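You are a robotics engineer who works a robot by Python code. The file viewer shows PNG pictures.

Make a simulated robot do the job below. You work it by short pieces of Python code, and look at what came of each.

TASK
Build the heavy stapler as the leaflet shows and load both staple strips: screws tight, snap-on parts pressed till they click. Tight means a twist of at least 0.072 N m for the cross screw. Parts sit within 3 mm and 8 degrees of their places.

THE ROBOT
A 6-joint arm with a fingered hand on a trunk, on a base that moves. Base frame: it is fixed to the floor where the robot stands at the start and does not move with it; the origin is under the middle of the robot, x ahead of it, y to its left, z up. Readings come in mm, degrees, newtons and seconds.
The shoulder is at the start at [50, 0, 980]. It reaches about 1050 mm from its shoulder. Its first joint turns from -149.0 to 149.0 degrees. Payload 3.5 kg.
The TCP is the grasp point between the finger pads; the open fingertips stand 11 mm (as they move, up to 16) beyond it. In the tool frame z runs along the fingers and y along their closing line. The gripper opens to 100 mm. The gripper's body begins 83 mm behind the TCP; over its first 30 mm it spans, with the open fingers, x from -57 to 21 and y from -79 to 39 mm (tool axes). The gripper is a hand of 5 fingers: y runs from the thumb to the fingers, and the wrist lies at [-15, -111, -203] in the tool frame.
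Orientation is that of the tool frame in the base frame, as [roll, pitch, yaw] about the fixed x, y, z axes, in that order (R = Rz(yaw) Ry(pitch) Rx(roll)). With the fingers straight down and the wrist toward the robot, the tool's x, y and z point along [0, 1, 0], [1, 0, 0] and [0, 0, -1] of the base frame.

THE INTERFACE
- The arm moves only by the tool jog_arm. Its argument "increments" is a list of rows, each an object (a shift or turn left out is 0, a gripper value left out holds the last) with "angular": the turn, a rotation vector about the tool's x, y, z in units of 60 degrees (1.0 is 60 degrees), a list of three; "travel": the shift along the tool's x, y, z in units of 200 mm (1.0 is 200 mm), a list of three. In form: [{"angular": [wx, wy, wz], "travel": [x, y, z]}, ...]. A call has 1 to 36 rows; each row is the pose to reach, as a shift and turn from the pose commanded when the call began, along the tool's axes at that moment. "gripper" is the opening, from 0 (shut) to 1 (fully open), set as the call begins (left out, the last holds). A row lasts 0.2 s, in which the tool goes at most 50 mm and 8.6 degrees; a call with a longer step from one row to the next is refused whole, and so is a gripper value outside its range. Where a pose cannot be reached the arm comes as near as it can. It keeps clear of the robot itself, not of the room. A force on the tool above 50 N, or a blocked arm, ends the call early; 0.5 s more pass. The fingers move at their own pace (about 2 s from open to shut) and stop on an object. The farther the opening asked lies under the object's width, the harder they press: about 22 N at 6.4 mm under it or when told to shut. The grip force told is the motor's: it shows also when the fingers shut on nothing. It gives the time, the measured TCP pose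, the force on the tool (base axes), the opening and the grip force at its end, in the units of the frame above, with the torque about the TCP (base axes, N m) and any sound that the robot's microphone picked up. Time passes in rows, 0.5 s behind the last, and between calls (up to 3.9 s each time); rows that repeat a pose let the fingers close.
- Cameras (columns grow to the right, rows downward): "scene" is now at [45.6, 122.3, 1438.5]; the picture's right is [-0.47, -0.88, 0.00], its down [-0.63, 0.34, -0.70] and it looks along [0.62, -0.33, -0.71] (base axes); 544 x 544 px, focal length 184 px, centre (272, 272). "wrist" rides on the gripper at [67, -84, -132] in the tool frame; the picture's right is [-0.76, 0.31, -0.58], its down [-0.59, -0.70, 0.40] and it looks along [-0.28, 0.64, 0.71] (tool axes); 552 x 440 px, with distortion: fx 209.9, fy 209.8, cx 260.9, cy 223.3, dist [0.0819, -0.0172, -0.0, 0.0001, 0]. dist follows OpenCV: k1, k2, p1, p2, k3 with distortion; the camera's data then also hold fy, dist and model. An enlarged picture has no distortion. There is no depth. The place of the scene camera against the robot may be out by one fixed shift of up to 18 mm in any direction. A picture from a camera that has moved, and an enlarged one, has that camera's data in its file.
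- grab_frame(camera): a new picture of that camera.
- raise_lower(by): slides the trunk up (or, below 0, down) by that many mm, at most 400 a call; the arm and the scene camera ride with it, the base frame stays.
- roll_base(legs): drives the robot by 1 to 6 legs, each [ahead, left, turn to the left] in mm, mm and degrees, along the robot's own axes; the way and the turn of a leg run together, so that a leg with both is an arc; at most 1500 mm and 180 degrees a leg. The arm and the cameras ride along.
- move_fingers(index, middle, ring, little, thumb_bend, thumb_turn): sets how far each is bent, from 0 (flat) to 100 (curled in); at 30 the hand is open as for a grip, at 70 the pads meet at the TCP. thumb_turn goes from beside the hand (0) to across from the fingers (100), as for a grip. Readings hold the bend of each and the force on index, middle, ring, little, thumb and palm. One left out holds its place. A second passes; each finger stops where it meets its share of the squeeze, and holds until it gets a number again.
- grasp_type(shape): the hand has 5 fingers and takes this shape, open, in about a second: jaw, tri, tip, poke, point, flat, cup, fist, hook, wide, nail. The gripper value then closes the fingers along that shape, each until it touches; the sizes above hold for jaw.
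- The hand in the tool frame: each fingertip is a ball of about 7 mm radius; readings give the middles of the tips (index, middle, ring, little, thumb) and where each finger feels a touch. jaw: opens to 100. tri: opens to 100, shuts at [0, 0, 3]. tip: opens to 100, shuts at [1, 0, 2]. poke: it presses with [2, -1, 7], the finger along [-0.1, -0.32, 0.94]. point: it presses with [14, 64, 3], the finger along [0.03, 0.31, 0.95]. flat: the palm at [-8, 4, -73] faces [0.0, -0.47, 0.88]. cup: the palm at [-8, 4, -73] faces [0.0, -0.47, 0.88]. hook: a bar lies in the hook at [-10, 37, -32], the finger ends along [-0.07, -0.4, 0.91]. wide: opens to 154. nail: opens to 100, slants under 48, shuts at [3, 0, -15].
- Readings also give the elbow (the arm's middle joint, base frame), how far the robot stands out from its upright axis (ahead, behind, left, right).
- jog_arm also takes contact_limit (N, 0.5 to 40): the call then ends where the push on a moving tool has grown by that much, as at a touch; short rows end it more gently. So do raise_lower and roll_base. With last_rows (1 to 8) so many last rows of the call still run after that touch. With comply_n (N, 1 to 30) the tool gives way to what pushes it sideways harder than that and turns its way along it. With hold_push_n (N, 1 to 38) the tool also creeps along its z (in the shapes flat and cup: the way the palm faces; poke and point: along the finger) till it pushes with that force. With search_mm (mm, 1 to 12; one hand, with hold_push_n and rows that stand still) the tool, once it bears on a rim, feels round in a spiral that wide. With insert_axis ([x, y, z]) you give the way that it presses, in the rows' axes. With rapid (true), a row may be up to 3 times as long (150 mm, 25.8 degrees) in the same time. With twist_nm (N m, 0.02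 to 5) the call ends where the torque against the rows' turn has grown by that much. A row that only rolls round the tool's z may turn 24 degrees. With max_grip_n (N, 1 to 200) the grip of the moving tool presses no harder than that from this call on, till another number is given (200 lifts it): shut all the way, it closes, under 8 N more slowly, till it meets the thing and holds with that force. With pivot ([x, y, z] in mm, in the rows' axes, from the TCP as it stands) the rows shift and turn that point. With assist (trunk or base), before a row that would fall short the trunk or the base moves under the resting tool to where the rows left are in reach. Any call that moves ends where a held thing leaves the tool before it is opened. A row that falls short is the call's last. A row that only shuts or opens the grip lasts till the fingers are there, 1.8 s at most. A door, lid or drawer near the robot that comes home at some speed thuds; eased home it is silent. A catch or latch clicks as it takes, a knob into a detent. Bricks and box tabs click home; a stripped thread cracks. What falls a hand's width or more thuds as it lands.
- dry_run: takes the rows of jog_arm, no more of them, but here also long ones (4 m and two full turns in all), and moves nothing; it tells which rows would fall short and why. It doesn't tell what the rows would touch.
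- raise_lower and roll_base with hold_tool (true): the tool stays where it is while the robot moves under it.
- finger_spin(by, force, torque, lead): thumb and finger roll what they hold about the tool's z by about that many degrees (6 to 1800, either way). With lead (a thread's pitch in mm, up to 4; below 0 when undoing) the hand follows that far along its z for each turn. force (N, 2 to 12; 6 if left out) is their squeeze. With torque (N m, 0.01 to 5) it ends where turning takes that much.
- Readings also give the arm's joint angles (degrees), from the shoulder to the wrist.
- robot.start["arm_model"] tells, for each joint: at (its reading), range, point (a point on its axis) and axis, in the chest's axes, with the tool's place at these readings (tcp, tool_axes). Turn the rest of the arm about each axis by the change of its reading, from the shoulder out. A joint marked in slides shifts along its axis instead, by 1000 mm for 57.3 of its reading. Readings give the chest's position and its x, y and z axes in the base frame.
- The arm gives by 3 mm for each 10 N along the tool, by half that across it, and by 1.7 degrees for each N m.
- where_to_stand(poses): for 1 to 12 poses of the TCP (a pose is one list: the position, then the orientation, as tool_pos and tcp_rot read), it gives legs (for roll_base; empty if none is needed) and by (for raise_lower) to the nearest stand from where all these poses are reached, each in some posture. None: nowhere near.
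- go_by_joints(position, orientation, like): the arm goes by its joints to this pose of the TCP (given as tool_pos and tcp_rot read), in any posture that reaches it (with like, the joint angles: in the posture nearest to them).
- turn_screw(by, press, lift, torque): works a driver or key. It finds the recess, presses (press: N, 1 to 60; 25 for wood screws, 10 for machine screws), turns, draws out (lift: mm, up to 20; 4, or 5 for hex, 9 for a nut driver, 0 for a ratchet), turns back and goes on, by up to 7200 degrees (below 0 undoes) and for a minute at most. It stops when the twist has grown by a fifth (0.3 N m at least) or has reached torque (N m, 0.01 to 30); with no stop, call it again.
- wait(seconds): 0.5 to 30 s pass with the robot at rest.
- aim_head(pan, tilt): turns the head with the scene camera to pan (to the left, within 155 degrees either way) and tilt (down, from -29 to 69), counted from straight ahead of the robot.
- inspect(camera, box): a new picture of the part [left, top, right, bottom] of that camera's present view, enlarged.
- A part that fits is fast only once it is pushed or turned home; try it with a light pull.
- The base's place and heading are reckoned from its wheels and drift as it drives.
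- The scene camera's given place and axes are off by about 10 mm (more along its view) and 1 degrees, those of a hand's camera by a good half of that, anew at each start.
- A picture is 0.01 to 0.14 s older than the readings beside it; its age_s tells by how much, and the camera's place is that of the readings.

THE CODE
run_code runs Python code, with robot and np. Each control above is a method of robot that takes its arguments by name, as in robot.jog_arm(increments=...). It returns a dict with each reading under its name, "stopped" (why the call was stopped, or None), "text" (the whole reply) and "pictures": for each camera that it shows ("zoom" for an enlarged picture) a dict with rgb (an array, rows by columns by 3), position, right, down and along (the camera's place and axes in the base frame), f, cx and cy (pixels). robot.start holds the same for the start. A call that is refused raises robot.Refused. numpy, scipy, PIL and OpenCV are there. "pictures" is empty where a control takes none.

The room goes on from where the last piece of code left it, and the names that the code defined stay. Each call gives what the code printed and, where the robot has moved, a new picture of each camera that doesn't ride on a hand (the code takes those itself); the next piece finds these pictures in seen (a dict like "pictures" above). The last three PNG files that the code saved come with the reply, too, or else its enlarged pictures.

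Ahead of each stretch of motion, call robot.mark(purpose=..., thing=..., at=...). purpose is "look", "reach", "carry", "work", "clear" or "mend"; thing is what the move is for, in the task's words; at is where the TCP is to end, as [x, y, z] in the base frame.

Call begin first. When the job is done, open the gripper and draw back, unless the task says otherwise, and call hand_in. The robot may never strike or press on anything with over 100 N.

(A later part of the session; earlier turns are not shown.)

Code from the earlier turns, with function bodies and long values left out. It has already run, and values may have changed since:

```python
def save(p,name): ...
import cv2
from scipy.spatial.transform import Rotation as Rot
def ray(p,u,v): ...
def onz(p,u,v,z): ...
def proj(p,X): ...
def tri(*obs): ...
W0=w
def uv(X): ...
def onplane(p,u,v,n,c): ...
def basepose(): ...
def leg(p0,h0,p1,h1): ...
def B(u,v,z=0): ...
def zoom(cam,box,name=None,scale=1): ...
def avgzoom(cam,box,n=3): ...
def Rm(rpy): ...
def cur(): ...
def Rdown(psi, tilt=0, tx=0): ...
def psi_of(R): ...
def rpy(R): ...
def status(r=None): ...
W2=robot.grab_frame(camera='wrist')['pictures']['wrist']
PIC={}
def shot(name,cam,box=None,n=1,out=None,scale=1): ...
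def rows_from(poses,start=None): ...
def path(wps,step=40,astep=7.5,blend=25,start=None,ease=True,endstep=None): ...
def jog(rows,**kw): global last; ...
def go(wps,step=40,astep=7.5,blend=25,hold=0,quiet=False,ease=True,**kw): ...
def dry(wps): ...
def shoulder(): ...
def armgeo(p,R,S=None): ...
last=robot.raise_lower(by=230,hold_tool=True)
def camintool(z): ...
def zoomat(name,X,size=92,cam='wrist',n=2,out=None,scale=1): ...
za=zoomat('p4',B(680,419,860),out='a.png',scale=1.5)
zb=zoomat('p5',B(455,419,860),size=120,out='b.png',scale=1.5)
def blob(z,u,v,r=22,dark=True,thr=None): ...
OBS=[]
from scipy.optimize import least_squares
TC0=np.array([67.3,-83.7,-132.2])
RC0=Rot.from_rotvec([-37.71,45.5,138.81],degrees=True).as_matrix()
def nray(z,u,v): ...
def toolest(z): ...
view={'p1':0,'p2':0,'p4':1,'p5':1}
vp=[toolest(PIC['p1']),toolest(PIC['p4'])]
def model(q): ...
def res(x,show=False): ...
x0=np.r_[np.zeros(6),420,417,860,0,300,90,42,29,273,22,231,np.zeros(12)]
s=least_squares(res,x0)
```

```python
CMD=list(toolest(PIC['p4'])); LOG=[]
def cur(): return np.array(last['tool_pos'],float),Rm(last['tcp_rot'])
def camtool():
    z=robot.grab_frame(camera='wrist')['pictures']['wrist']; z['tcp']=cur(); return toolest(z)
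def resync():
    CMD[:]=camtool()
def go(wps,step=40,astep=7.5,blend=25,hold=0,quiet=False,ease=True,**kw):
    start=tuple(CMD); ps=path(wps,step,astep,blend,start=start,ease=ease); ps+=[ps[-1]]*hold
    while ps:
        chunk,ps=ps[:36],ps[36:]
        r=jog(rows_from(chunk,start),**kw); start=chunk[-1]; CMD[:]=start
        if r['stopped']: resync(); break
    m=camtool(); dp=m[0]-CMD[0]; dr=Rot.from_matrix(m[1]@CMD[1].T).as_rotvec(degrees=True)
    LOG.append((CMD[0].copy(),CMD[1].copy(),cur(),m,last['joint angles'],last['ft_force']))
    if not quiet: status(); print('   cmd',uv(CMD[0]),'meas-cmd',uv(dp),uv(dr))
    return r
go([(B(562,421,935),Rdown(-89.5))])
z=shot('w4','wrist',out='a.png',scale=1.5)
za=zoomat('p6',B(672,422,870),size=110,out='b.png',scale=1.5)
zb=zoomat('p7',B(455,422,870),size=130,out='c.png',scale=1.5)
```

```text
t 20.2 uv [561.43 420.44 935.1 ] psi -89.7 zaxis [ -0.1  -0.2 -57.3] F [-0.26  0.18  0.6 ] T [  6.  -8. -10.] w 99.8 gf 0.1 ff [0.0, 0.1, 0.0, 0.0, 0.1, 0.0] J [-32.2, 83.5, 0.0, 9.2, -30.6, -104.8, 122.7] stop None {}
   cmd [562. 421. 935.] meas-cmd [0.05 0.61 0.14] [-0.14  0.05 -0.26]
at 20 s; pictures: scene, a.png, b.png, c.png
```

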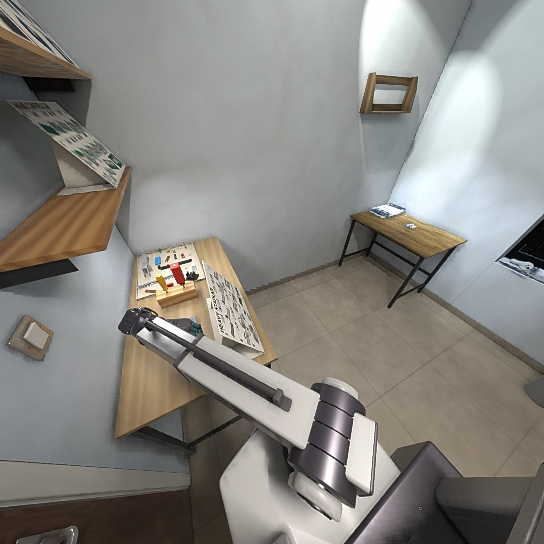

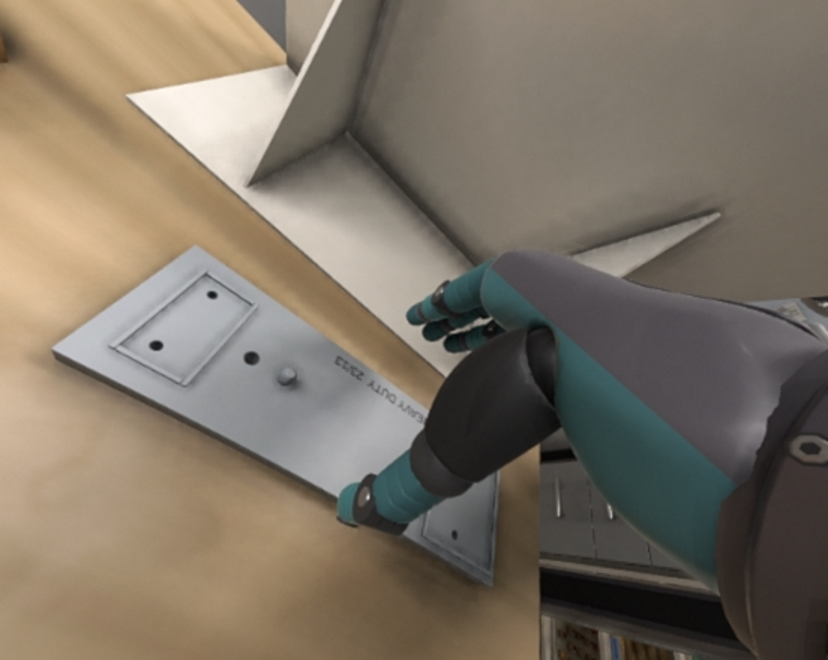

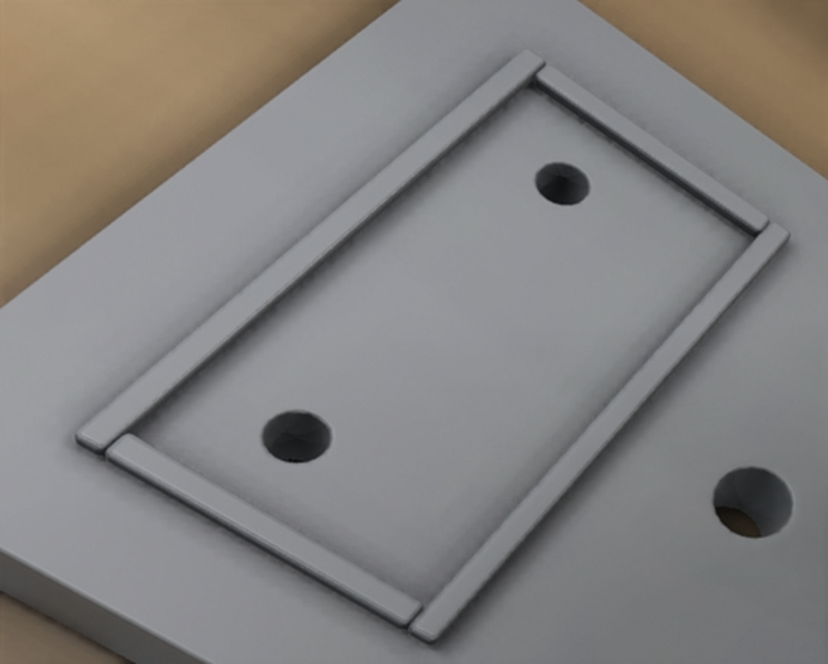

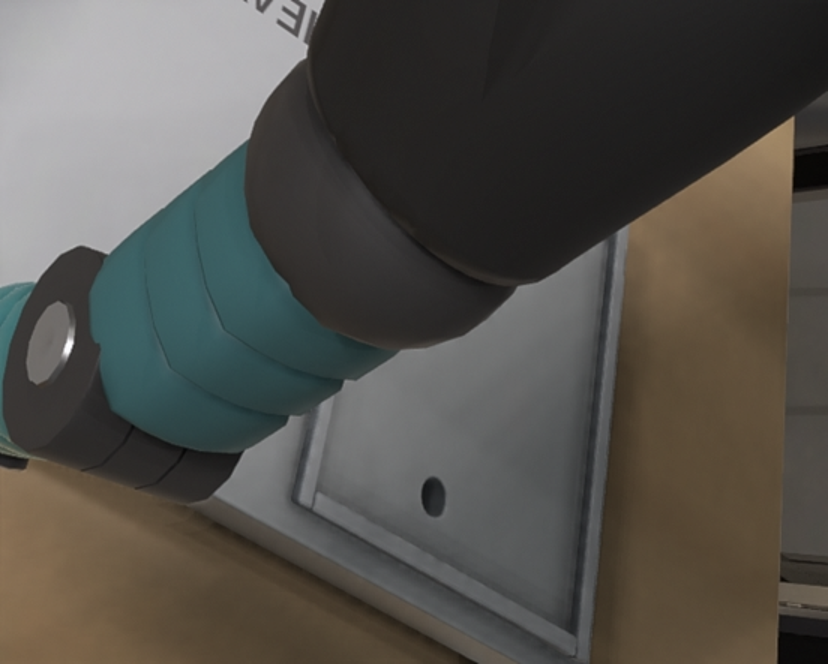

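```python
for n,k,a,b,r in [('h3','p6',296,436,35),('h4','p6',562,183,30),('hs','p6',752,502,38),('h1','p7',433,496,22)]:
    x,y,s=blob(PIC[k],a/1.5,b/1.5,r=r,thr=0.8); print(n,k,round(x*1.5,1),round(y*1.5,1),s); OBS.append((n,k,x,y))
view.update(p6=2,p7=2); t=toolest(PIC['p6']); vp.append(((t[0]+CMD[0])/2,Rot.from_matrix([t[1],CMD[1]]).mean().as_matrix()))
def res(x,show=False):
    dt,dr=x[0:3],x[3:6]; pu,pv,pz,pa=x[6:10]; m=model(x[10:17]); r=[]
    for n,k,a,b in OBS:
        i=view[k]; d=x[17+6*i:23+6*i]; p=vp[i][0]+d[:3]; R=Rot.from_rotvec(d[3:],degrees=True).as_matrix()@vp[i][1]
        Rc=R@Rot.from_rotvec(dr,degrees=True).as_matrix()@RC0; o=p+R@(TC0+dt)
        ca,sa=np.cos(np.radians(pa)),np.sin(np.radians(pa)); X=B(pu+ca*m[n][0]-sa*m[n][1],pv+sa*m[n][0]+ca*m[n][1],pz)
        c=Rc.T@(X-o); c/=np.linalg.norm(c); e=np.cross(c,nray(PIC[k],a,b)); r+=list(e/0.0006)
        if show: print(n,k,round(np.linalg.norm(e)*np.linalg.norm(X-o),2),end='; ')
    r+=list(dt/4)+list(dr/0.5)
    for i in range(len(vp)): d=x[17+6*i:23+6*i]; r+=list(d[:3]/0.8)+list(d[3:]/0.12)
    return np.array(r)
x0=np.r_[np.zeros(6),420,417,860,0,300,90,42,29,273,22,231,np.zeros(18)]
s=least_squares(res,x0); print(s.cost,s.x[:6],s.x[6:10],s.x[10:17],s.x[17:]); res(s.x,True)
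print(np.sqrt(np.diag(np.linalg.inv(s.jac.T@s.jac)))[:17])
zt=zoomat('f1',CMD[0]+CMD[1]@np.array([-5,56,0]),size=92,out='a.png',scale=1.5)
for i,t in enumerate(last['fingertips'][:3]): print(proj(zt,zt['tcp'][0]+zt['tcp'][1]@np.array(t))*1.5)
zt=zoomat('f2',CMD[0]+CMD[1]@np.array([0,-58,0]),size=92,out='b.png',scale=1.5)
print(proj(zt,zt['tcp'][0]+zt['tcp'][1]@np.array(last['fingertips'][4]))*1.5)
```

```text
h3 p6 296.5 437.3 1338
h4 p6 562.2 184.0 853
hs p6 752.6 502.9 2059
h1 p7 433.6 497.4 366
4.8015151317415965 [ 3.43 -5.5  -0.02  0.37 -0.14  0.06] [411.08 422.19 875.24   0.54] [288.42  87.23  40.31  27.9  261.79  20.96 221.88] [-0.27  0.26 -0.1   0.   -0.01 -0.01  0.04 -0.41 -0.36  0.01  0.02  0.03
  0.23  0.15  0.46  0.01 -0.   -0.02]
h1 p1 0.09; h2 p1 0.16; h3 p2 0.03; h4 p2 0.03; hs p2 0.08; h1 p5 0.06; h2 p5 0.07; h3 p4 0.09; h4 p4 0.11; hs p4 0.08; nl p1 0.24; nr p1 0.1; fl p2 0.06; fr p2 0.16; fl p4 0.11; fr p4 0.18; nr p5 0.11; h3 p6 0.02; h4 p6 0.0; hs p6 0.03; h1 p7 0.03; [1.47 1.56 4.   0.16 0.16 0.48 1.11 1.38 4.41 0.49 1.9  0.6  0.3  0.21
 1.72 0.17 1.44]
[[349.44 270.61]]
[[439.68 366.56]]
[[579.66 445.37]]
[[397.11 330.97]]
at 20 s; pictures: a.png, b.png
```

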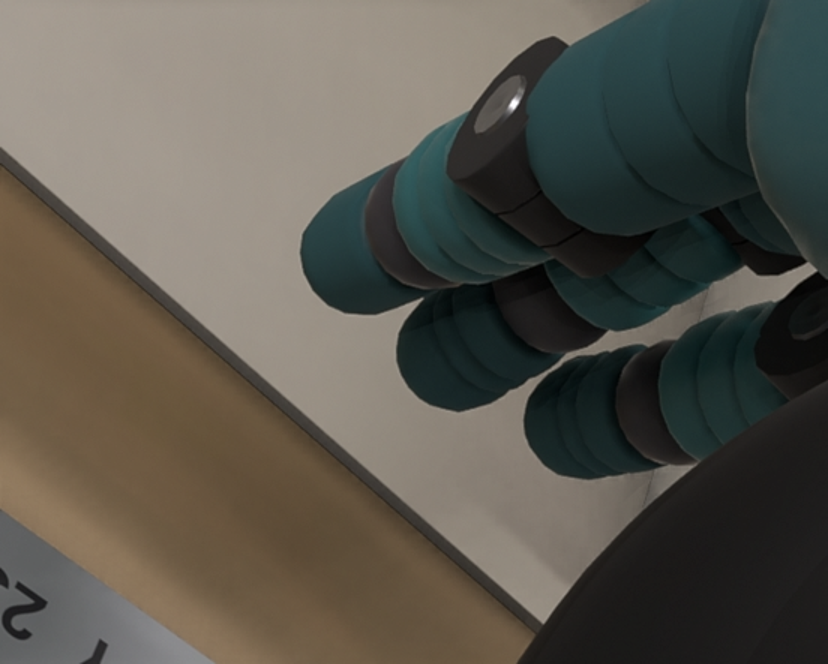

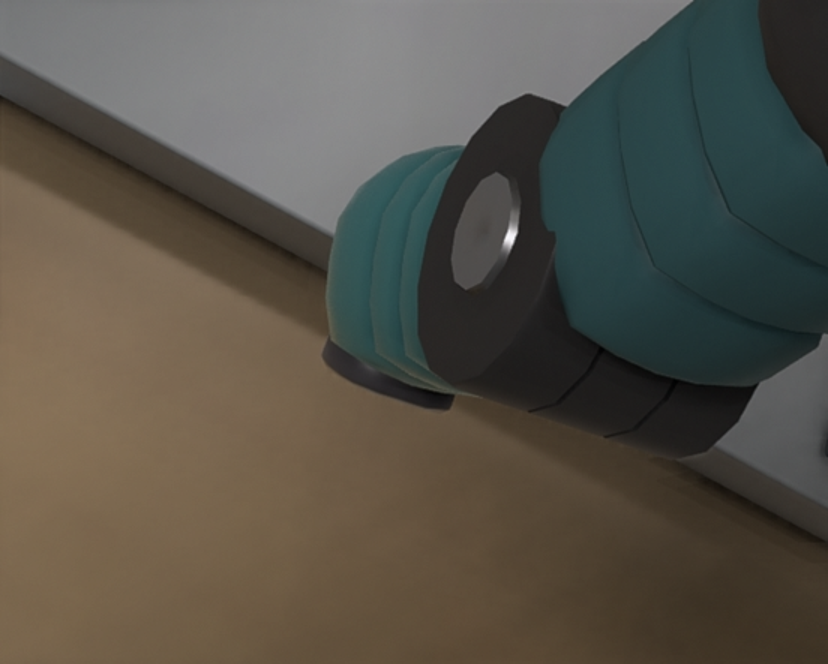

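```python
TIPS=[(np.array(last['fingertips'][i]),nray(PIC['f1'],a/1.5,b/1.5)) for i,(a,b) in enumerate([(362,253),(459,349),(585,418)])]
def tipres(dt,dr):
    Rc=Rot.from_rotvec(dr,degrees=True).as_matrix()@RC0; r=[]
    for t,n in TIPS:
        r+=list(np.cross(Rc.T@(t-TC0-dt),n)/0.6)
    return r
def res2(x): return np.r_[res(x),tipres(x[:3],x[3:6])]
s=least_squares(res2,s.x); print(s.cost,s.x[:6],s.x[6:10],s.x[10:17],s.x[17:]); print(np.array(tipres(s.x[:3],s.x[3:6]))*0.6)
print(np.sqrt(np.diag(np.linalg.inv(s.jac.T@s.jac)))[:17])
```

```text
7.175325759633294 [ 3.18 -5.56 -0.99  0.36 -0.09  0.26] [410.72 422.72 876.17   0.33] [288.39  87.21  40.28  27.89 261.75  20.97 221.82] [-0.15  0.49 -0.13  0.02 -0.02 -0.02  0.11 -0.43 -0.37  0.01  0.03  0.03
  0.04 -0.05  0.5   0.01  0.01 -0.02]
[-0.17 -0.26 -0.   -0.31  0.72  0.05  0.67 -0.56 -0.12]
[1.23 1.49 1.05 0.16 0.15 0.44 1.03 1.31 1.45 0.44 1.79 0.56 0.28 0.2
 1.61 0.17 1.34]
at 20 s; pictures: none, as the robot has not moved
```

```python
TC=TC0+s.x[:3]; RC=Rot.from_rotvec(s.x[3:6],degrees=True).as_matrix()@RC0
Rg=Rdown(-89.7)
go([(B(558,423.5,882),Rg)])
go([(B(558,423.5,868),Rg)],step=3,ease=False,contact_limit=3)
print(last['text'][-300:])
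z=shot('w5','wrist',out='a.png',scale=1.5)
```

```text
t 21.1 uv [557.59 423.92 881.8 ] psi -89.6 zaxis [ -0.2  -0.1 -57.3] F [-0.54  0.21  0.1 ] T [  4. -22. -10.] w 99.8 gf 0.0 ff [0.1, 0.1, 0.1, 0.1, 0.0, 0.0] J [-32.6, 78.8, 0.0, 9.6, -29.9, -101.0, 125.3] stop None {}
   cmd [558.  423.5 882. ] meas-cmd [-0.23  0.4  -0.18] [-0.1   0.16  0.13]
t 22.9 uv [558.52 423.38 870.8 ] psi -89.6 zaxis [ -0.2  -0.1 -57.3] F [0.8  0.11 1.5 ] T [50.  1.  0.] w 99.8 gf 0.1 ff [0.0, 0.3, 0.1, 0.0, 0.7, 0.0] J [-32.6, 77.8, 0.0, 9.7, -29.8, -100.0, 125.8] stop stopped in row 5: the force on the tool changed by as much as was asked; the commanded pose now lies on the row's line, as far along as the tool got {}
   cmd [558.65 423.4  871.01] meas-cmd [0. 0. 0.] [0. 0. 0.]
position: [81.4, 141.3, 1210.2]
chest axes: [[0.8221, -0.5693, 0.0008], [0.5693, 0.8221, -0.0013], [0.0001, 0.0015, 1.0]]
head pan, tilt: [-30.1, 42.0]
stopped in row 5: the force on the tool changed by as much as was asked; the commanded pose now lies on the row's line, as far along as the tool got
at 23 s; pictures: scene, a.png
```

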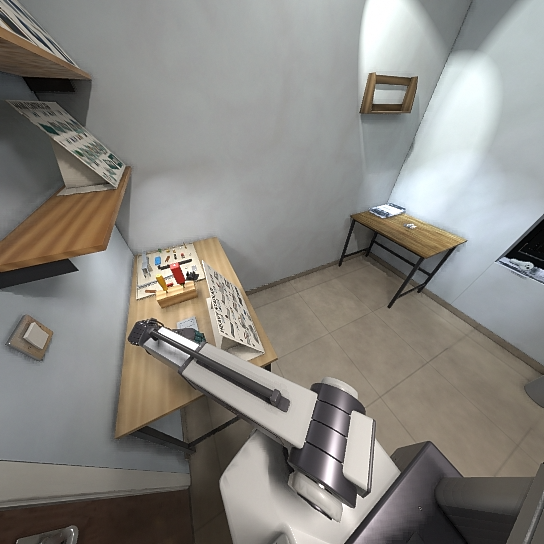

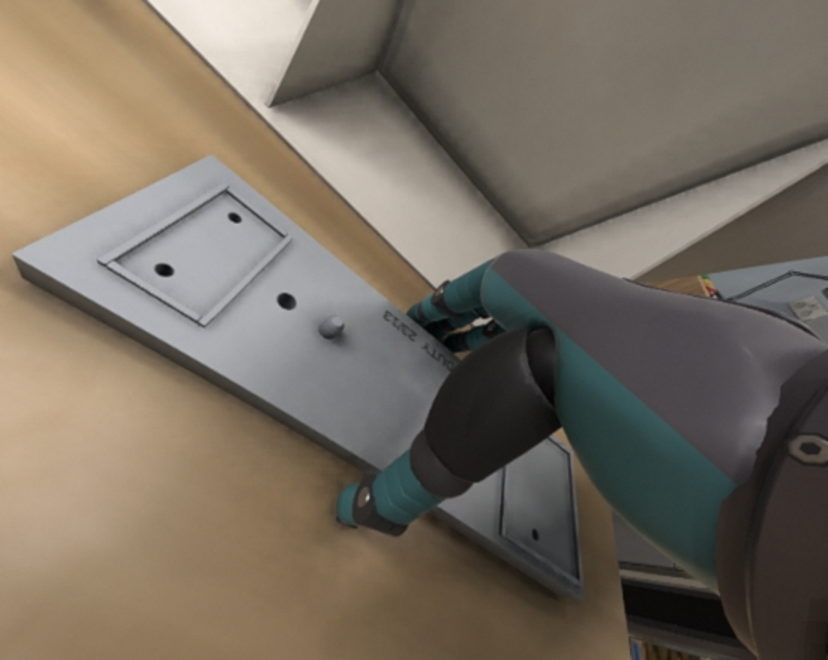

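```python
def rel(du=0,dv=0,dz=0,**kw):
    return go([(CMD[0]+B(du,dv,dz),CMD[1])],**kw)
def grip(width,n=1,**kw):
    r=jog([{'travel':[0,0,0]}]*n,gripper=float(np.clip(width/100,0,1)),**kw); return r
rel(dz=1.5,gripper=0.0,hold=4)
print(last['fingertips'])
robot.mark(purpose='carry',thing='stapler base plate',at=list(B(1200,230,872)))
rel(dz=12,step=3,ease=False,contact_limit=18,hold=3)
z=shot('w6','wrist',out='a.png',scale=1.5)
```

```text
t 24.4 uv [557.98 424.73 871.4 ] psi -89.4 zaxis [ -0.2  -0.  -57.3] F [-0.68  2.51  1.2 ] T [ 86.   3. 130.] w 75.1 gf 22.2 ff [9.1, 6.2, 3.6, 0.0, 22.1, 0.1] J [-32.6, 78.0, 0.0, 9.7, -29.8, -100.0, 125.6] stop None {}
   cmd [558.65 423.4  872.51] meas-cmd [-0.6   1.89 -0.68] [ 0.09 -0.02  0.23]
[[5.9, 50.7, 0.8], [-11.6, 48.7, 3.4], [-28.0, 49.8, 0.3], [-43.0, 46.5, -17.6], [-0.1, -47.9, 3.2]]
t 26.4 uv [558.74 422.28 889.5 ] psi -89.9 zaxis [ -0.1  -0.1 -57.3] F [-0.63  0.65  0.5 ] T [-28.   4.  10.] w 29.7 gf 22.0 ff [0.0, 0.0, 0.1, 0.1, 0.0, 0.0] J [-32.5, 79.5, 0.0, 9.6, -29.9, -101.6, 125.2] stop stopped in row 7: the held thing left the tool; the commanded pose is now the measured one {}
   cmd [559.12 423.39 889.45] meas-cmd [-0.04 -0.02 -0.01] [ 0.01  0.   -0.  ]
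at 27 s; pictures: scene, a.png
```

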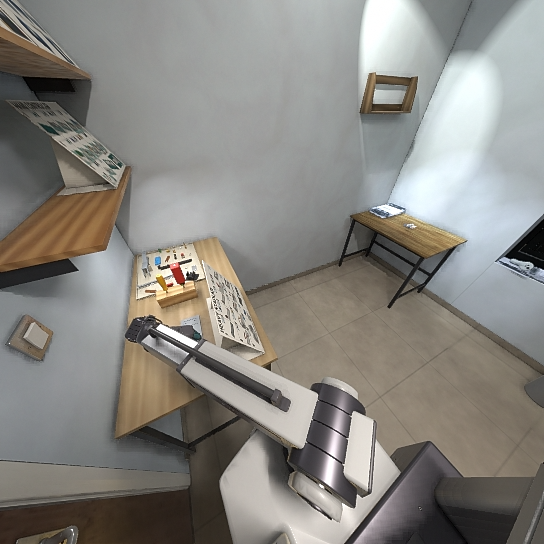

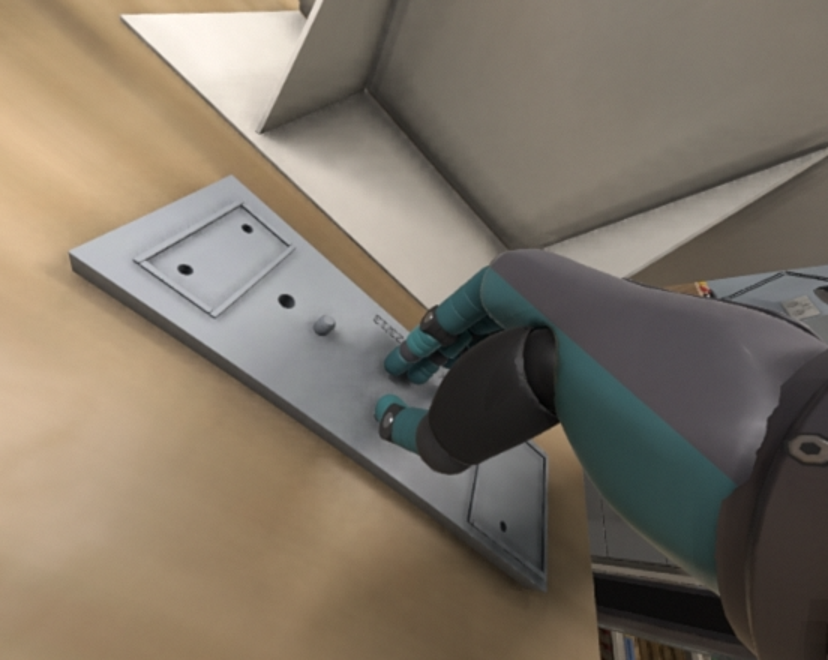

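```python
def fixcam(z,tool=None):
    p,R=tool or toolest(z); q=dict(z); Rc=R@RC; q['position']=p+R@TC; q['right'],q['down'],q['along']=Rc.T; return q
za=zoomat('p8',B(660,424,876),size=120,out='a.png',scale=1.5)
zb=zoomat('p9',B(695,455,866),size=92,out='b.png',scale=1.5)
zc=zoomat('p10',B(440,455,866),size=92,out='c.png',scale=1.5)
m=model(s.x[10:17]); pu,pv,pz,pa=s.x[6:10]; ca,sa=np.cos(np.radians(pa)),np.sin(np.radians(pa))
PL={n:B(pu+ca*a-sa*b,pv+sa*a+ca*b,pz) for n,(a,b) in m.items()}
q=fixcam(za)
for n in ('h3','h4','hs'):
    a,b=proj(q,PL[n])[0]; x,y,ar=blob(za,a,b,r=40,thr=0.8); print(n,uv(PL[n]),uv(onz(q,x,y,pz)),ar)
q=fixcam(zc); a,b=proj(q,PL['h1'])[0]; x,y,ar=blob(zc,a,b,r=30,thr=0.8); print(uv(PL['h1']),uv(onz(q,x,y,pz)),ar)
```

```text
h3 [672.34 445.2  876.17] [673.01 439.15 876.17] 444
Traceback (most recent call last):
  File "code22", line 11, in <module>
    a,b=proj(q,PL[n])[0]; x,y,ar=blob(za,a,b,r=40,thr=0.8); print(n,uv(PL[n]),uv(onz(q,x,y,pz)),ar)
                                 ~~~~^^^^^^^^^^^^^^^^^^^^^
  File "code15", line 13, in blob
    n,lab=cv2.connectedComponents(m); ys,xs=np.nonzero(m); i=np.argmin((xs+ou-u)**2+(ys+ov-v)**2); m=(lab==lab[ys[i],xs[i]]).astype(np.uint8)
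                                                             ~~~~~~~~~^^^^^^^^^^^^^^^^^^^^^^^^^^^
ValueError: attempt to get argmin of an empty sequence
at 28 s; pictures: a.png, b.png, c.png
```

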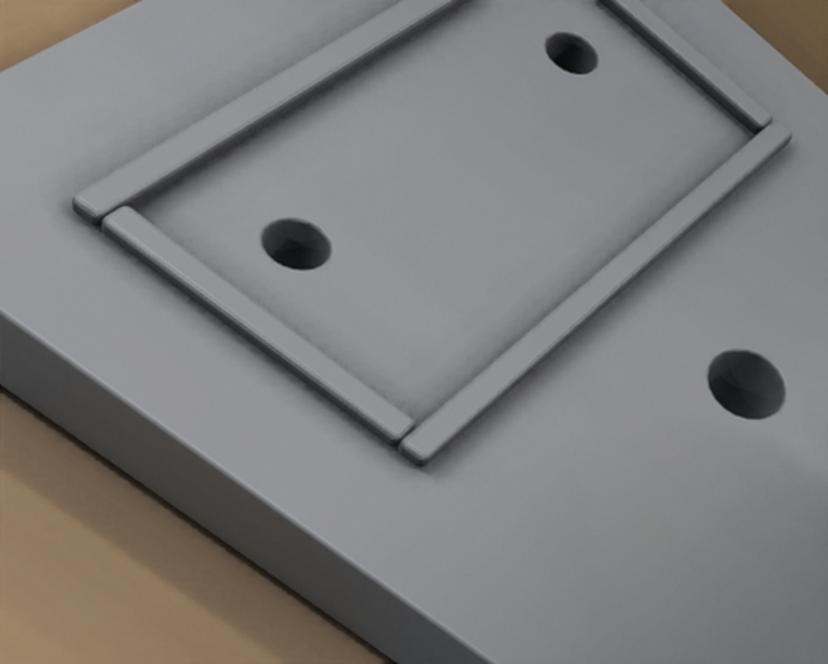

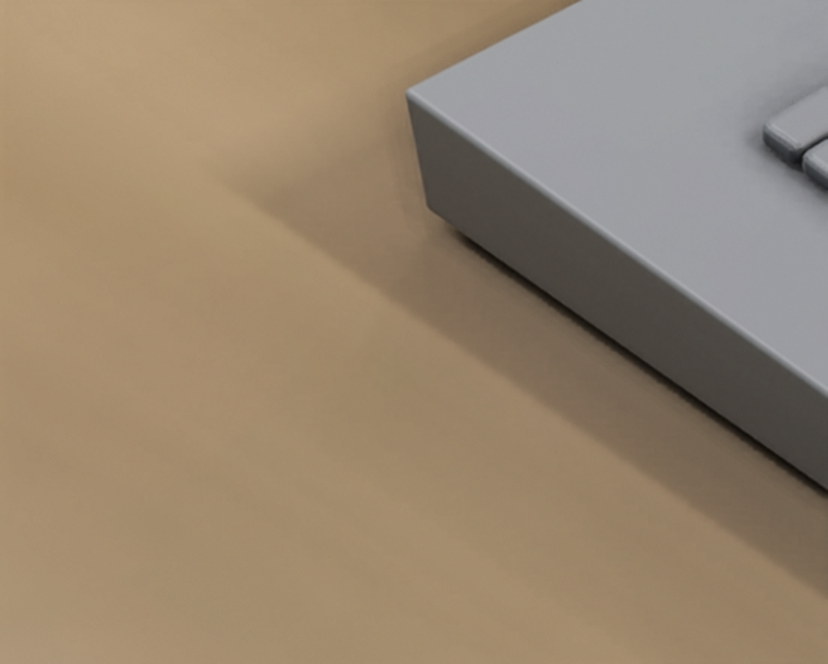

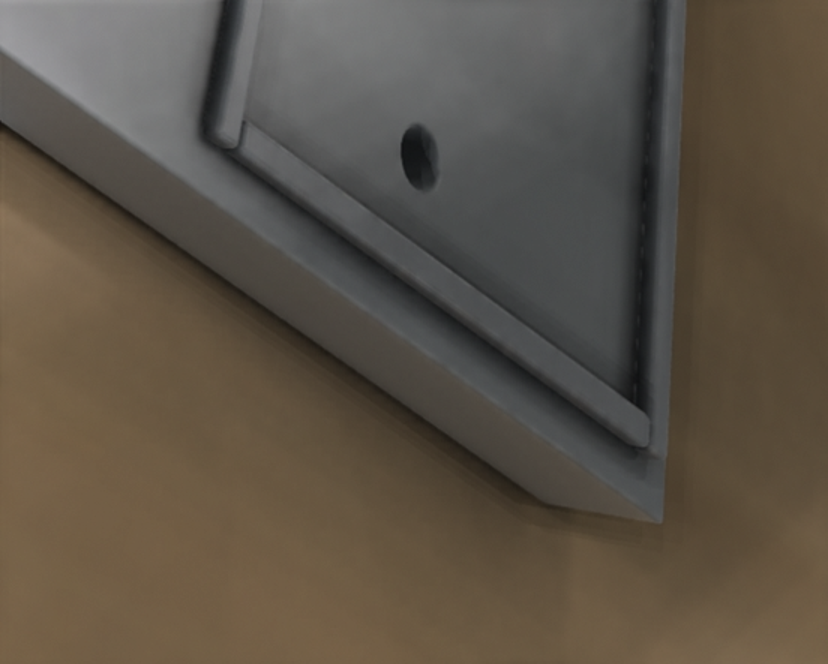

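```python
q=fixcam(za); N={}
for n,a,b in (('h3',296,243),('h4',571,52),('hs',746,384)):
    x,y,ar=blob(za,a/1.5,b/1.5,r=36,thr=0.8); N[n]=onz(q,x,y,pz); print(n,uv(PL[n]),uv(N[n]),ar)
q=fixcam(zc); N['h1']=onz(q,420/1.5,157/1.5,pz); print(uv(PL['h1']),uv(N['h1']), uv(PL['nl']),uv(onz(q,662/1.5,522/1.5,pz)))
q=fixcam(zb); c=onz(q,407/1.5,92/1.5,pz); print(uv(PL['fl']),uv(c))
o,d=ray(q,428/1.5,205/1.5); t=np.linalg.lstsq(d[:2,None],(c-o)[:2],rcond=None)[0]; print('bottom of side',uv(o+d*t))
print(last['text'][:50],[k for k in last if k not in ('text','pictures')])
```

```text
h3 [672.34 445.2  876.17] [674.68 427.65 876.17] 1295
h4 [672.58 403.27 876.17] [671.94 385.88 876.17] 773
hs [632.53 424.   876.17] [633.56 409.46 876.17] 1945
[450.84 450.85 876.17] [454.8  448.99 876.17] [410.47 466.33 876.17] [415.6  467.44 876.17]
[698.85 467.99 876.17] [702.71 448.53 876.17]
bottom of side [702.73 448.55 862.86]
time_s: 26.4
tool_pos: [700.3, -9.4, 889.5]
tcp_ro ['stopped', 'time_s', 'tool_pos', 'tcp_rot', 'ft_force', 'mean force', 'wrist_torque', 'grip_width', 'gripper_force', 'shape', 'bend', 'finger forces', 'fingertips', 'joint angles', 'elbow', "joints allow a turn about the tool's z of", 'trunk travel left (down, up)', 'robot x, y, heading', 'stands out', 'chest position', 'chest axes', 'head pan, tilt', 'stopped in row 7']
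at 28 s; pictures: none, as the robot has not moved
```

```python
robot.mark(purpose='mend',thing='stapler base plate',at=list(B(558,414.5,870)))
Rg=Rdown(-93.8)
go([(B(558,418,898),Rg),(B(558,414.5,897),Rg)],step=4,ease=False,gripper=1.0,hold=6)
print(last['grip_width'])
go([(B(558,414.5,878),Rg)],step=12)
go([(B(558,414.5,869.3),Rg)],step=3,ease=False,contact_limit=6)
grip(0,n=5); status(); print(last['fingertips'])
for i in range(3):
    rel(dz=2,quiet=True); status(); print(last['fingertips'])
    if last['stopped']: break
z=shot('w7','wrist',[120,150,400,374],out='a.png',scale=1.5)
```

```text
t 30.0 uv [557.5 414.1 897.2] psi -93.6 zaxis [  0.1  -0.2 -57.3] F [-0.44 -0.09 -0.5 ] T [ 34. -11.   0.] w 100.0 gf 0.0 ff [0.0, 0.0, 0.1, 0.0, 0.0, 0.0] J [-31.7, 80.1, 0.0, 9.5, -29.1, -103.5, 127.4] stop None {}
   cmd [558.  414.5 897. ] meas-cmd [-0.12  0.02  0.05] [-0.25 -0.11  0.25]
100.0
t 30.9 uv [558.94 415.34 879.3 ] psi -93.6 zaxis [  0.1  -0.2 -57.3] F [-0.24  0.96  0.  ] T [-14.   2. -20.] w 100.0 gf 0.1 ff [0.1, 0.1, 0.0, 0.1, 0.0, 0.0] J [-31.7, 78.5, 0.0, 9.7, -29.0, -102.1, 128.2] stop None {}
   cmd [558.  414.5 878. ] meas-cmd [0.27 1.24 0.58] [-0.23 -0.06  0.24]
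t 32.0 uv [557.21 414.63 871.  ] psi -93.6 zaxis [  0.1  -0.1 -57.3] F [ 0.4  -0.19  1.7 ] T [ 70.  -9. -20.] w 100.0 gf 0.0 ff [0.0, 0.3, 0.0, 0.0, 1.8, 0.1] J [-31.7, 77.8, 0.0, 9.7, -28.8, -101.4, 128.6] stop None {}
   cmd [558.  414.5 869.3] meas-cmd [-1.36  0.33  1.39] [-0.08 -0.1   0.25]
t 33.5 uv [556.52 413.72 871.  ] psi -93.4 zaxis [  0.2   0.3 -57.3] F [-0.16 -0.12  5.3 ] T [347. -72. 140.] w 85.3 gf 21.8 ff [9.6, 6.2, 2.3, 0.1, 21.7, 0.1] J [-31.6, 77.9, 0.0, 9.6, -28.6, -101.1, 128.5] stop None {}
[[5.6, 50.4, 2.0], [-10.2, 49.2, 4.2], [-27.7, 50.0, 1.0], [-42.5, 53.4, -20.1], [0.7, -49.1, 2.9]]
t 34.1 uv [556.86 414.11 871.4 ] psi -93.8 zaxis [  0.    0.4 -57.3] F [-2.61  0.76  0.8 ] T [232. -86. 140.] w 80.2 gf 22.4 ff [12.5, 7.9, 3.3, 0.1, 25.6, 0.0] J [-31.6, 78.0, 0.0, 9.7, -28.4, -101.2, 128.6] stop None {}
[[6.0, 51.2, 0.7], [-10.2, 49.2, 4.2], [-27.7, 50.0, 1.0], [-43.6, 50.7, -18.5], [0.2, -48.2, 4.6]]
t 34.4 uv [555.65 413.54 871.8 ] psi -93.8 zaxis [  0.    0.4 -57.3] F [-1.25  0.8  -1.9 ] T [179. -51.  90.] w 79.7 gf 22.4 ff [12.1, 7.4, 2.8, 0.0, 23.7, 0.1] J [-31.6, 78.0, 0.0, 9.6, -28.4, -101.2, 128.6] stop None {}
[[6.1, 51.0, 1.6], [-10.2, 49.2, 4.2], [-27.7, 50.0, 1.0], [-42.8, 49.9, -19.0], [0.2, -48.2, 4.6]]
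t 34.8 uv [555.77 413.39 872.1 ] psi -93.9 zaxis [  0.    0.4 -57.3] F [-3.1   2.03 -7.2 ] T [251. -46.  70.] w 79.5 gf 21.9 ff [11.9, 7.4, 2.6, 0.1, 24.4, 0.1] J [-31.5, 78.1, 0.0, 9.6, -28.4, -101.3, 128.6] stop None {}
[[6.1, 51.0, 1.6], [-10.2, 49.2, 4.2], [-27.7, 50.0, 1.0], [-43.0, 48.1, -17.9], [0.2, -48.2, 4.6]]
at 35 s; pictures: scene, a.png
```

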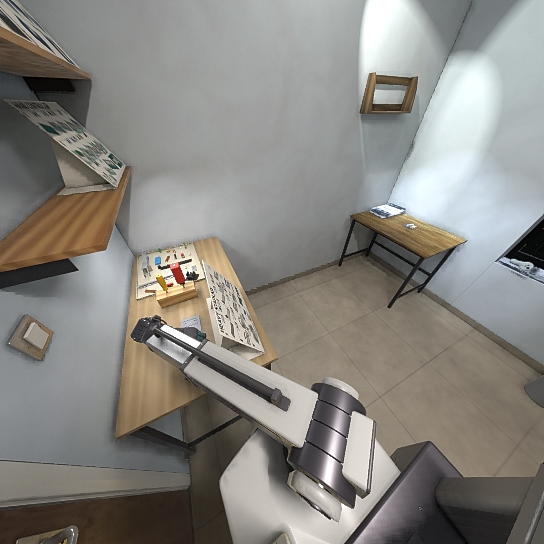

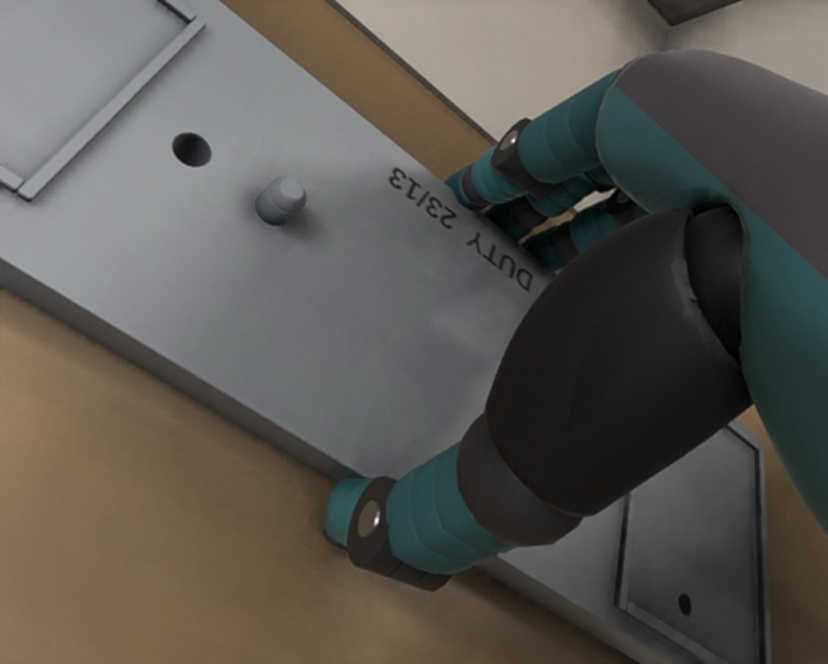

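```python
for i in range(4):
    rel(dz=1.5,quiet=True); status(); print(last['fingertips'])
    if last['stopped']: break
z=shot('w8','wrist',[120,150,400,374],out='a.png',scale=1.5)
```

```text
t 35.4 uv [558.39 413.27 873.6 ] psi -93.9 zaxis [  0.    0.2 -57.3] F [ -1.14   0.   -12.2 ] T [113. -64.  50.] w 79.5 gf 21.8 ff [11.9, 7.4, 2.6, 0.0, 23.1, 0.1] J [-31.5, 78.1, 0.0, 9.7, -28.5, -101.5, 128.5] stop None {}
[[6.1, 51.0, 1.6], [-10.2, 49.2, 4.2], [-27.7, 50.0, 1.0], [-43.5, 45.6, -16.5], [0.2, -48.2, 4.6]]
t 36.1 uv [558.13 413.45 874.  ] psi -93.8 zaxis [ -0.   -0.  -57.3] F [  0.52   0.15 -13.9 ] T [ 53. -35.  60.] w 79.5 gf 21.9 ff [11.6, 7.2, 2.1, 0.1, 22.2, 0.0] J [-31.5, 78.1, 0.0, 9.7, -28.7, -101.6, 128.5] stop None {}
[[6.1, 51.0, 1.6], [-10.2, 49.2, 4.2], [-28.3, 48.9, 1.0], [-43.3, 43.7, -16.6], [1.3, -49.4, 3.1]]
t 36.8 uv [556.97 414.45 874.4 ] psi -93.8 zaxis [ -0.1  -0.1 -57.3] F [  0.16   0.12 -14.9 ] T [ 18. -24.   0.] w 81.4 gf 21.9 ff [9.0, 8.2, 2.9, 0.1, 21.3, 0.0] J [-31.6, 78.2, 0.0, 9.7, -28.7, -101.8, 128.5] stop None {}
[[6.3, 50.7, 1.5], [-10.2, 49.2, 4.2], [-27.6, 50.2, 0.1], [-43.3, 43.7, -16.6], [2.4, -47.7, 4.0]]
t 37.3 uv [559.18 415.03 876.8 ] psi -93.9 zaxis [ -0.   -0.1 -57.3] F [ -0.3   -0.11 -15.1 ] T [ 42.  -5. -70.] w 79.8 gf 22.1 ff [10.4, 7.5, 2.5, 0.0, 21.3, 0.0] J [-31.6, 78.4, 0.0, 9.7, -28.7, -102.0, 128.5] stop None {}
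[[6.2, 50.7, 1.3], [-10.2, 49.2, 4.2], [-27.3, 48.9, 1.3], [-43.3, 43.7, -16.6], [0.7, -47.9, 4.0]]
at 37 s; pictures: scene, a.png
```

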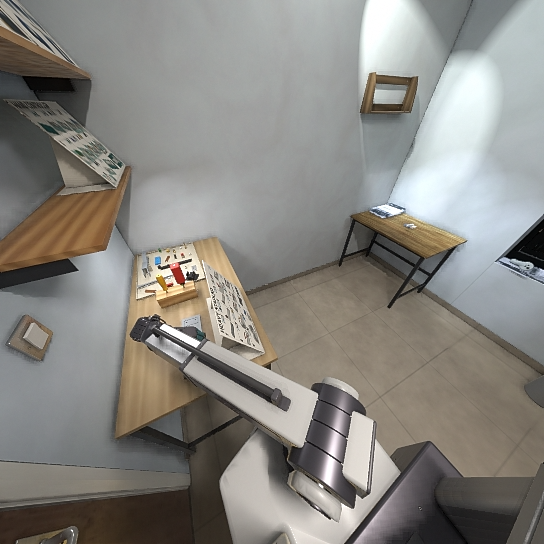

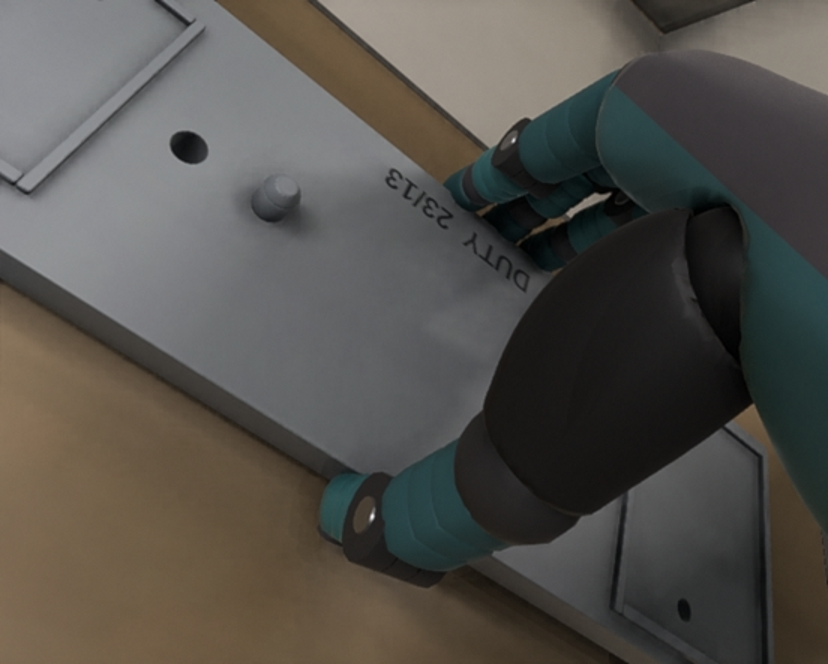

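```python
def platetrack(tag):
    z=shot(tag,'wrist',[120,150,400,374]); 
    return np.array([blob(z,188/1.5,147/1.5,r=22,thr=0.8)[:2],blob(z,684/1.5,609/1.5,r=14,thr=0.8)[:2]]).ravel()
z=PIC['w8']; print(np.array([blob(z,188/1.5,147/1.5,r=22,thr=0.8)[:2],blob(z,684/1.5,609/1.5,r=14,thr=0.8)[:2]]).ravel(), z['f'])
print(platetrack('w9'))
robot.mark(purpose='carry',thing='stapler base plate',at=list(B(1200,230,872)))
rel(dz=6,step=2,ease=False); print(platetrack('w9'), last['fingertips'])
last=robot.wait(seconds=4); status(); print(platetrack('w9'), last['fingertips'])
save(PIC['w9'],'a.png')
```

```text
[126.03  98.41 456.25 407.2 ] 426.0
[126.03  98.41 456.25 407.2 ]
t 38.9 uv [558.73 413.66 887.4 ] psi -93.9 zaxis [ -0.   -0.1 -57.3] F [  0.53  -0.35 -14.9 ] T [-19. -40. -30.] w 79.8 gf 21.8 ff [9.6, 7.6, 3.0, 0.0, 20.9, 0.1] J [-31.6, 79.4, 0.0, 9.6, -28.8, -102.8, 128.0] stop None {}
   cmd [558.  414.5 887.3] meas-cmd [ 0.46 -0.19  0.29] [-0.08 -0.01 -0.07]
[119.48 110.62 453.73 411.85] [[6.6, 49.5, 1.3], [-10.2, 49.2, 4.2], [-27.3, 48.9, 1.3], [-43.3, 43.7, -16.6], [0.2, -48.3, 4.0]]
t 42.9 uv [558.59 413.68 887.3 ] psi -93.9 zaxis [ -0.   -0.1 -57.3] F [ -0.37  -0.67 -15.  ] T [-27. -46.  20.] w 79.9 gf 21.9 ff [8.9, 7.9, 2.5, 0.1, 19.7, 0.0] J [-31.6, 79.3, 0.0, 9.6, -28.8, -102.8, 128.0] stop None {}
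[120.24 108.95 467.82 404.56] [[6.6, 49.5, 1.3], [-10.2, 49.2, 4.2], [-27.9, 48.6, 1.4], [-43.3, 43.7, -16.6], [0.2, -48.3, 4.0]]
at 43 s; pictures: scene, a.png
```

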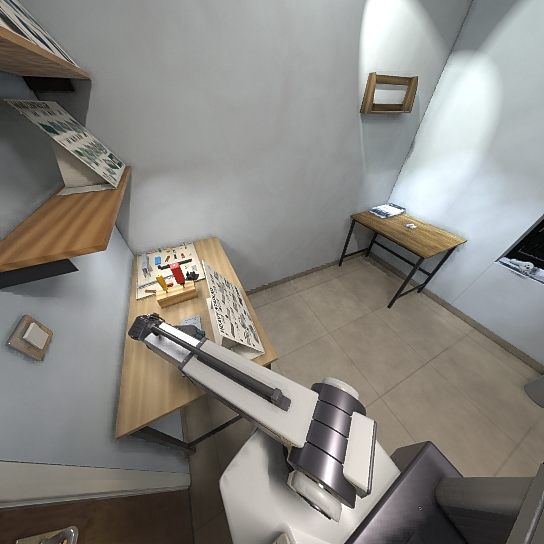

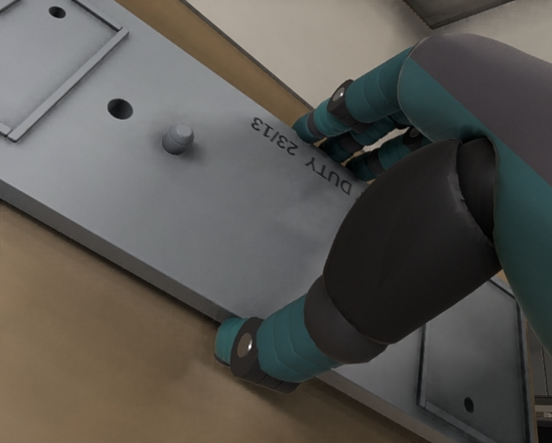

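```python
M3={n:np.array([a,b,0.]) for n,(a,b) in m.items()}
def pnp_tool(obs,x0):
    def f(x):
        R=Rot.from_rotvec(x[3:],degrees=True).as_matrix()@np.diag([1,-1,-1.]); r=[]
        for X,z,a,b in obs:
            c=RC.T@(R@(X-np.array([144,0,0]))+x[:3]-TC); r+=list(np.cross(c,nray(z,a,b)))
        return r
    o=least_squares(f,x0); return o.x,np.sqrt(2*o.cost)
def platepose(z,pts):
    obs=[]
    for n,(a,b,r) in pts.items():
        x,y,_=blob(z,a,b,r=r,thr=0.8); obs.append((M3[n],z,x,y))
    return obs
za=shot('w10','wrist',[90,130,400,377],n=2,out='a.png',scale=1.5)
old=PIC['w9']
pts=dict(hs=(120,109,22),h4=(57,12,14),h1=(468,404,14))
o=platepose(old,pts); print([(round(a,1),round(b,1)) for _,_,a,b in o], pnp_tool(o,np.zeros(6)))
z=shot('w11','wrist',[120,150,400,374]); o=platepose(z,pts); print([(round(a,1),round(b,1)) for _,_,a,b in o], pnp_tool(o,np.zeros(6)))
x,_=pnp_tool(o,np.zeros(6))
```

```text
[(np.float64(120.2), np.float64(109.0)), (np.float64(57.5), np.float64(12.3)), (np.float64(469.1), np.float64(405.1))] (array([-0.11,  0.85, -1.04,  0.95, -5.04,  0.78]), np.float64(4.721643874839613e-10))
[(np.float64(120.2), np.float64(109.0)), (np.float64(57.5), np.float64(12.3)), (np.float64(469.0), np.float64(405.1))] (array([-0.09,  0.86, -1.04,  0.73, -5.09,  0.78]), np.float64(5.006342145777918e-10))
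at 43 s; pictures: a.png
```

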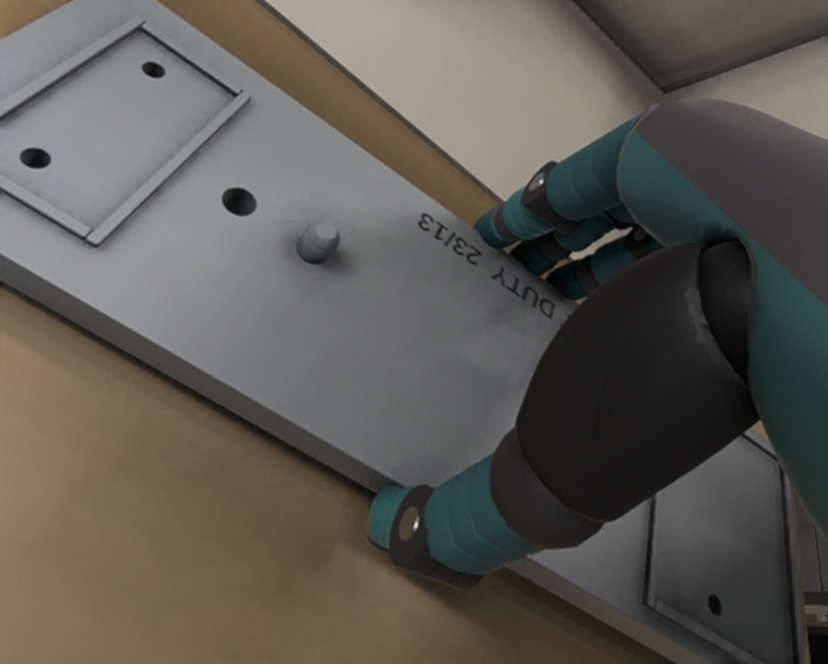

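```python
def pnp_tool2(obs,x0):
    def f(x):
        R=Rot.from_rotvec(x[3:],degrees=True).as_matrix()@np.diag([1,-1,-1.]); r=[]
        for X,z,a,b in obs:
            c=RC.T@(R@(X-np.array([144,0,0]))+x[:3]-TC); r+=list(np.cross(c,nray(z,a,b)))
        return r+[x[3]*0.5,(x[1]-0.8)*0.5]
    o=least_squares(f,x0); return o.x,np.sqrt(2*o.cost)
for k,pts in (('w7',dict(hs=(191/1.5,149/1.5,22),h1=(685/1.5,604/1.5,12))),('w8',dict(hs=(188/1.5,147/1.5,22),h1=(684/1.5,609/1.5,12))),('w11',dict(hs=(120,109,22),h1=(469,405,12)))):
    o=platepose(PIC[k],pts); print(k,pnp_tool2(o,np.zeros(6)))
o=platepose(PIC['w10'],dict(hs=(239/1.5,201/1.5,22),h1=(714/1.5,604/1.5,12),h3=(35/1.5,157/1.5,18),h4=(153/1.5,69/1.5,14))); print(pnp_tool(o,np.zeros(6)))
z=shot('s5','scene',[160,290,230,360],n=2,out='a.png',scale=1.5)
z=shot('w12','wrist',out='b.png',scale=1.5)
```

```text
w7 (array([-0.91,  0.8 , -3.19, -0.  , -0.23,  0.18]), np.float64(2.4762822109899564e-13))
w8 (array([ 0.06,  0.8 , -2.45,  0.  , -1.2 ,  1.27]), np.float64(1.778612580888327e-10))
w11 (array([-0.1 ,  0.8 , -1.31, -0.  , -5.13,  0.69]), np.float64(1.0781162435076286e-09))
(array([-0.14,  0.76, -1.13,  1.4 , -4.86,  0.75]), np.float64(0.040858882695411415))
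at 43 s; pictures: a.png, b.png
```

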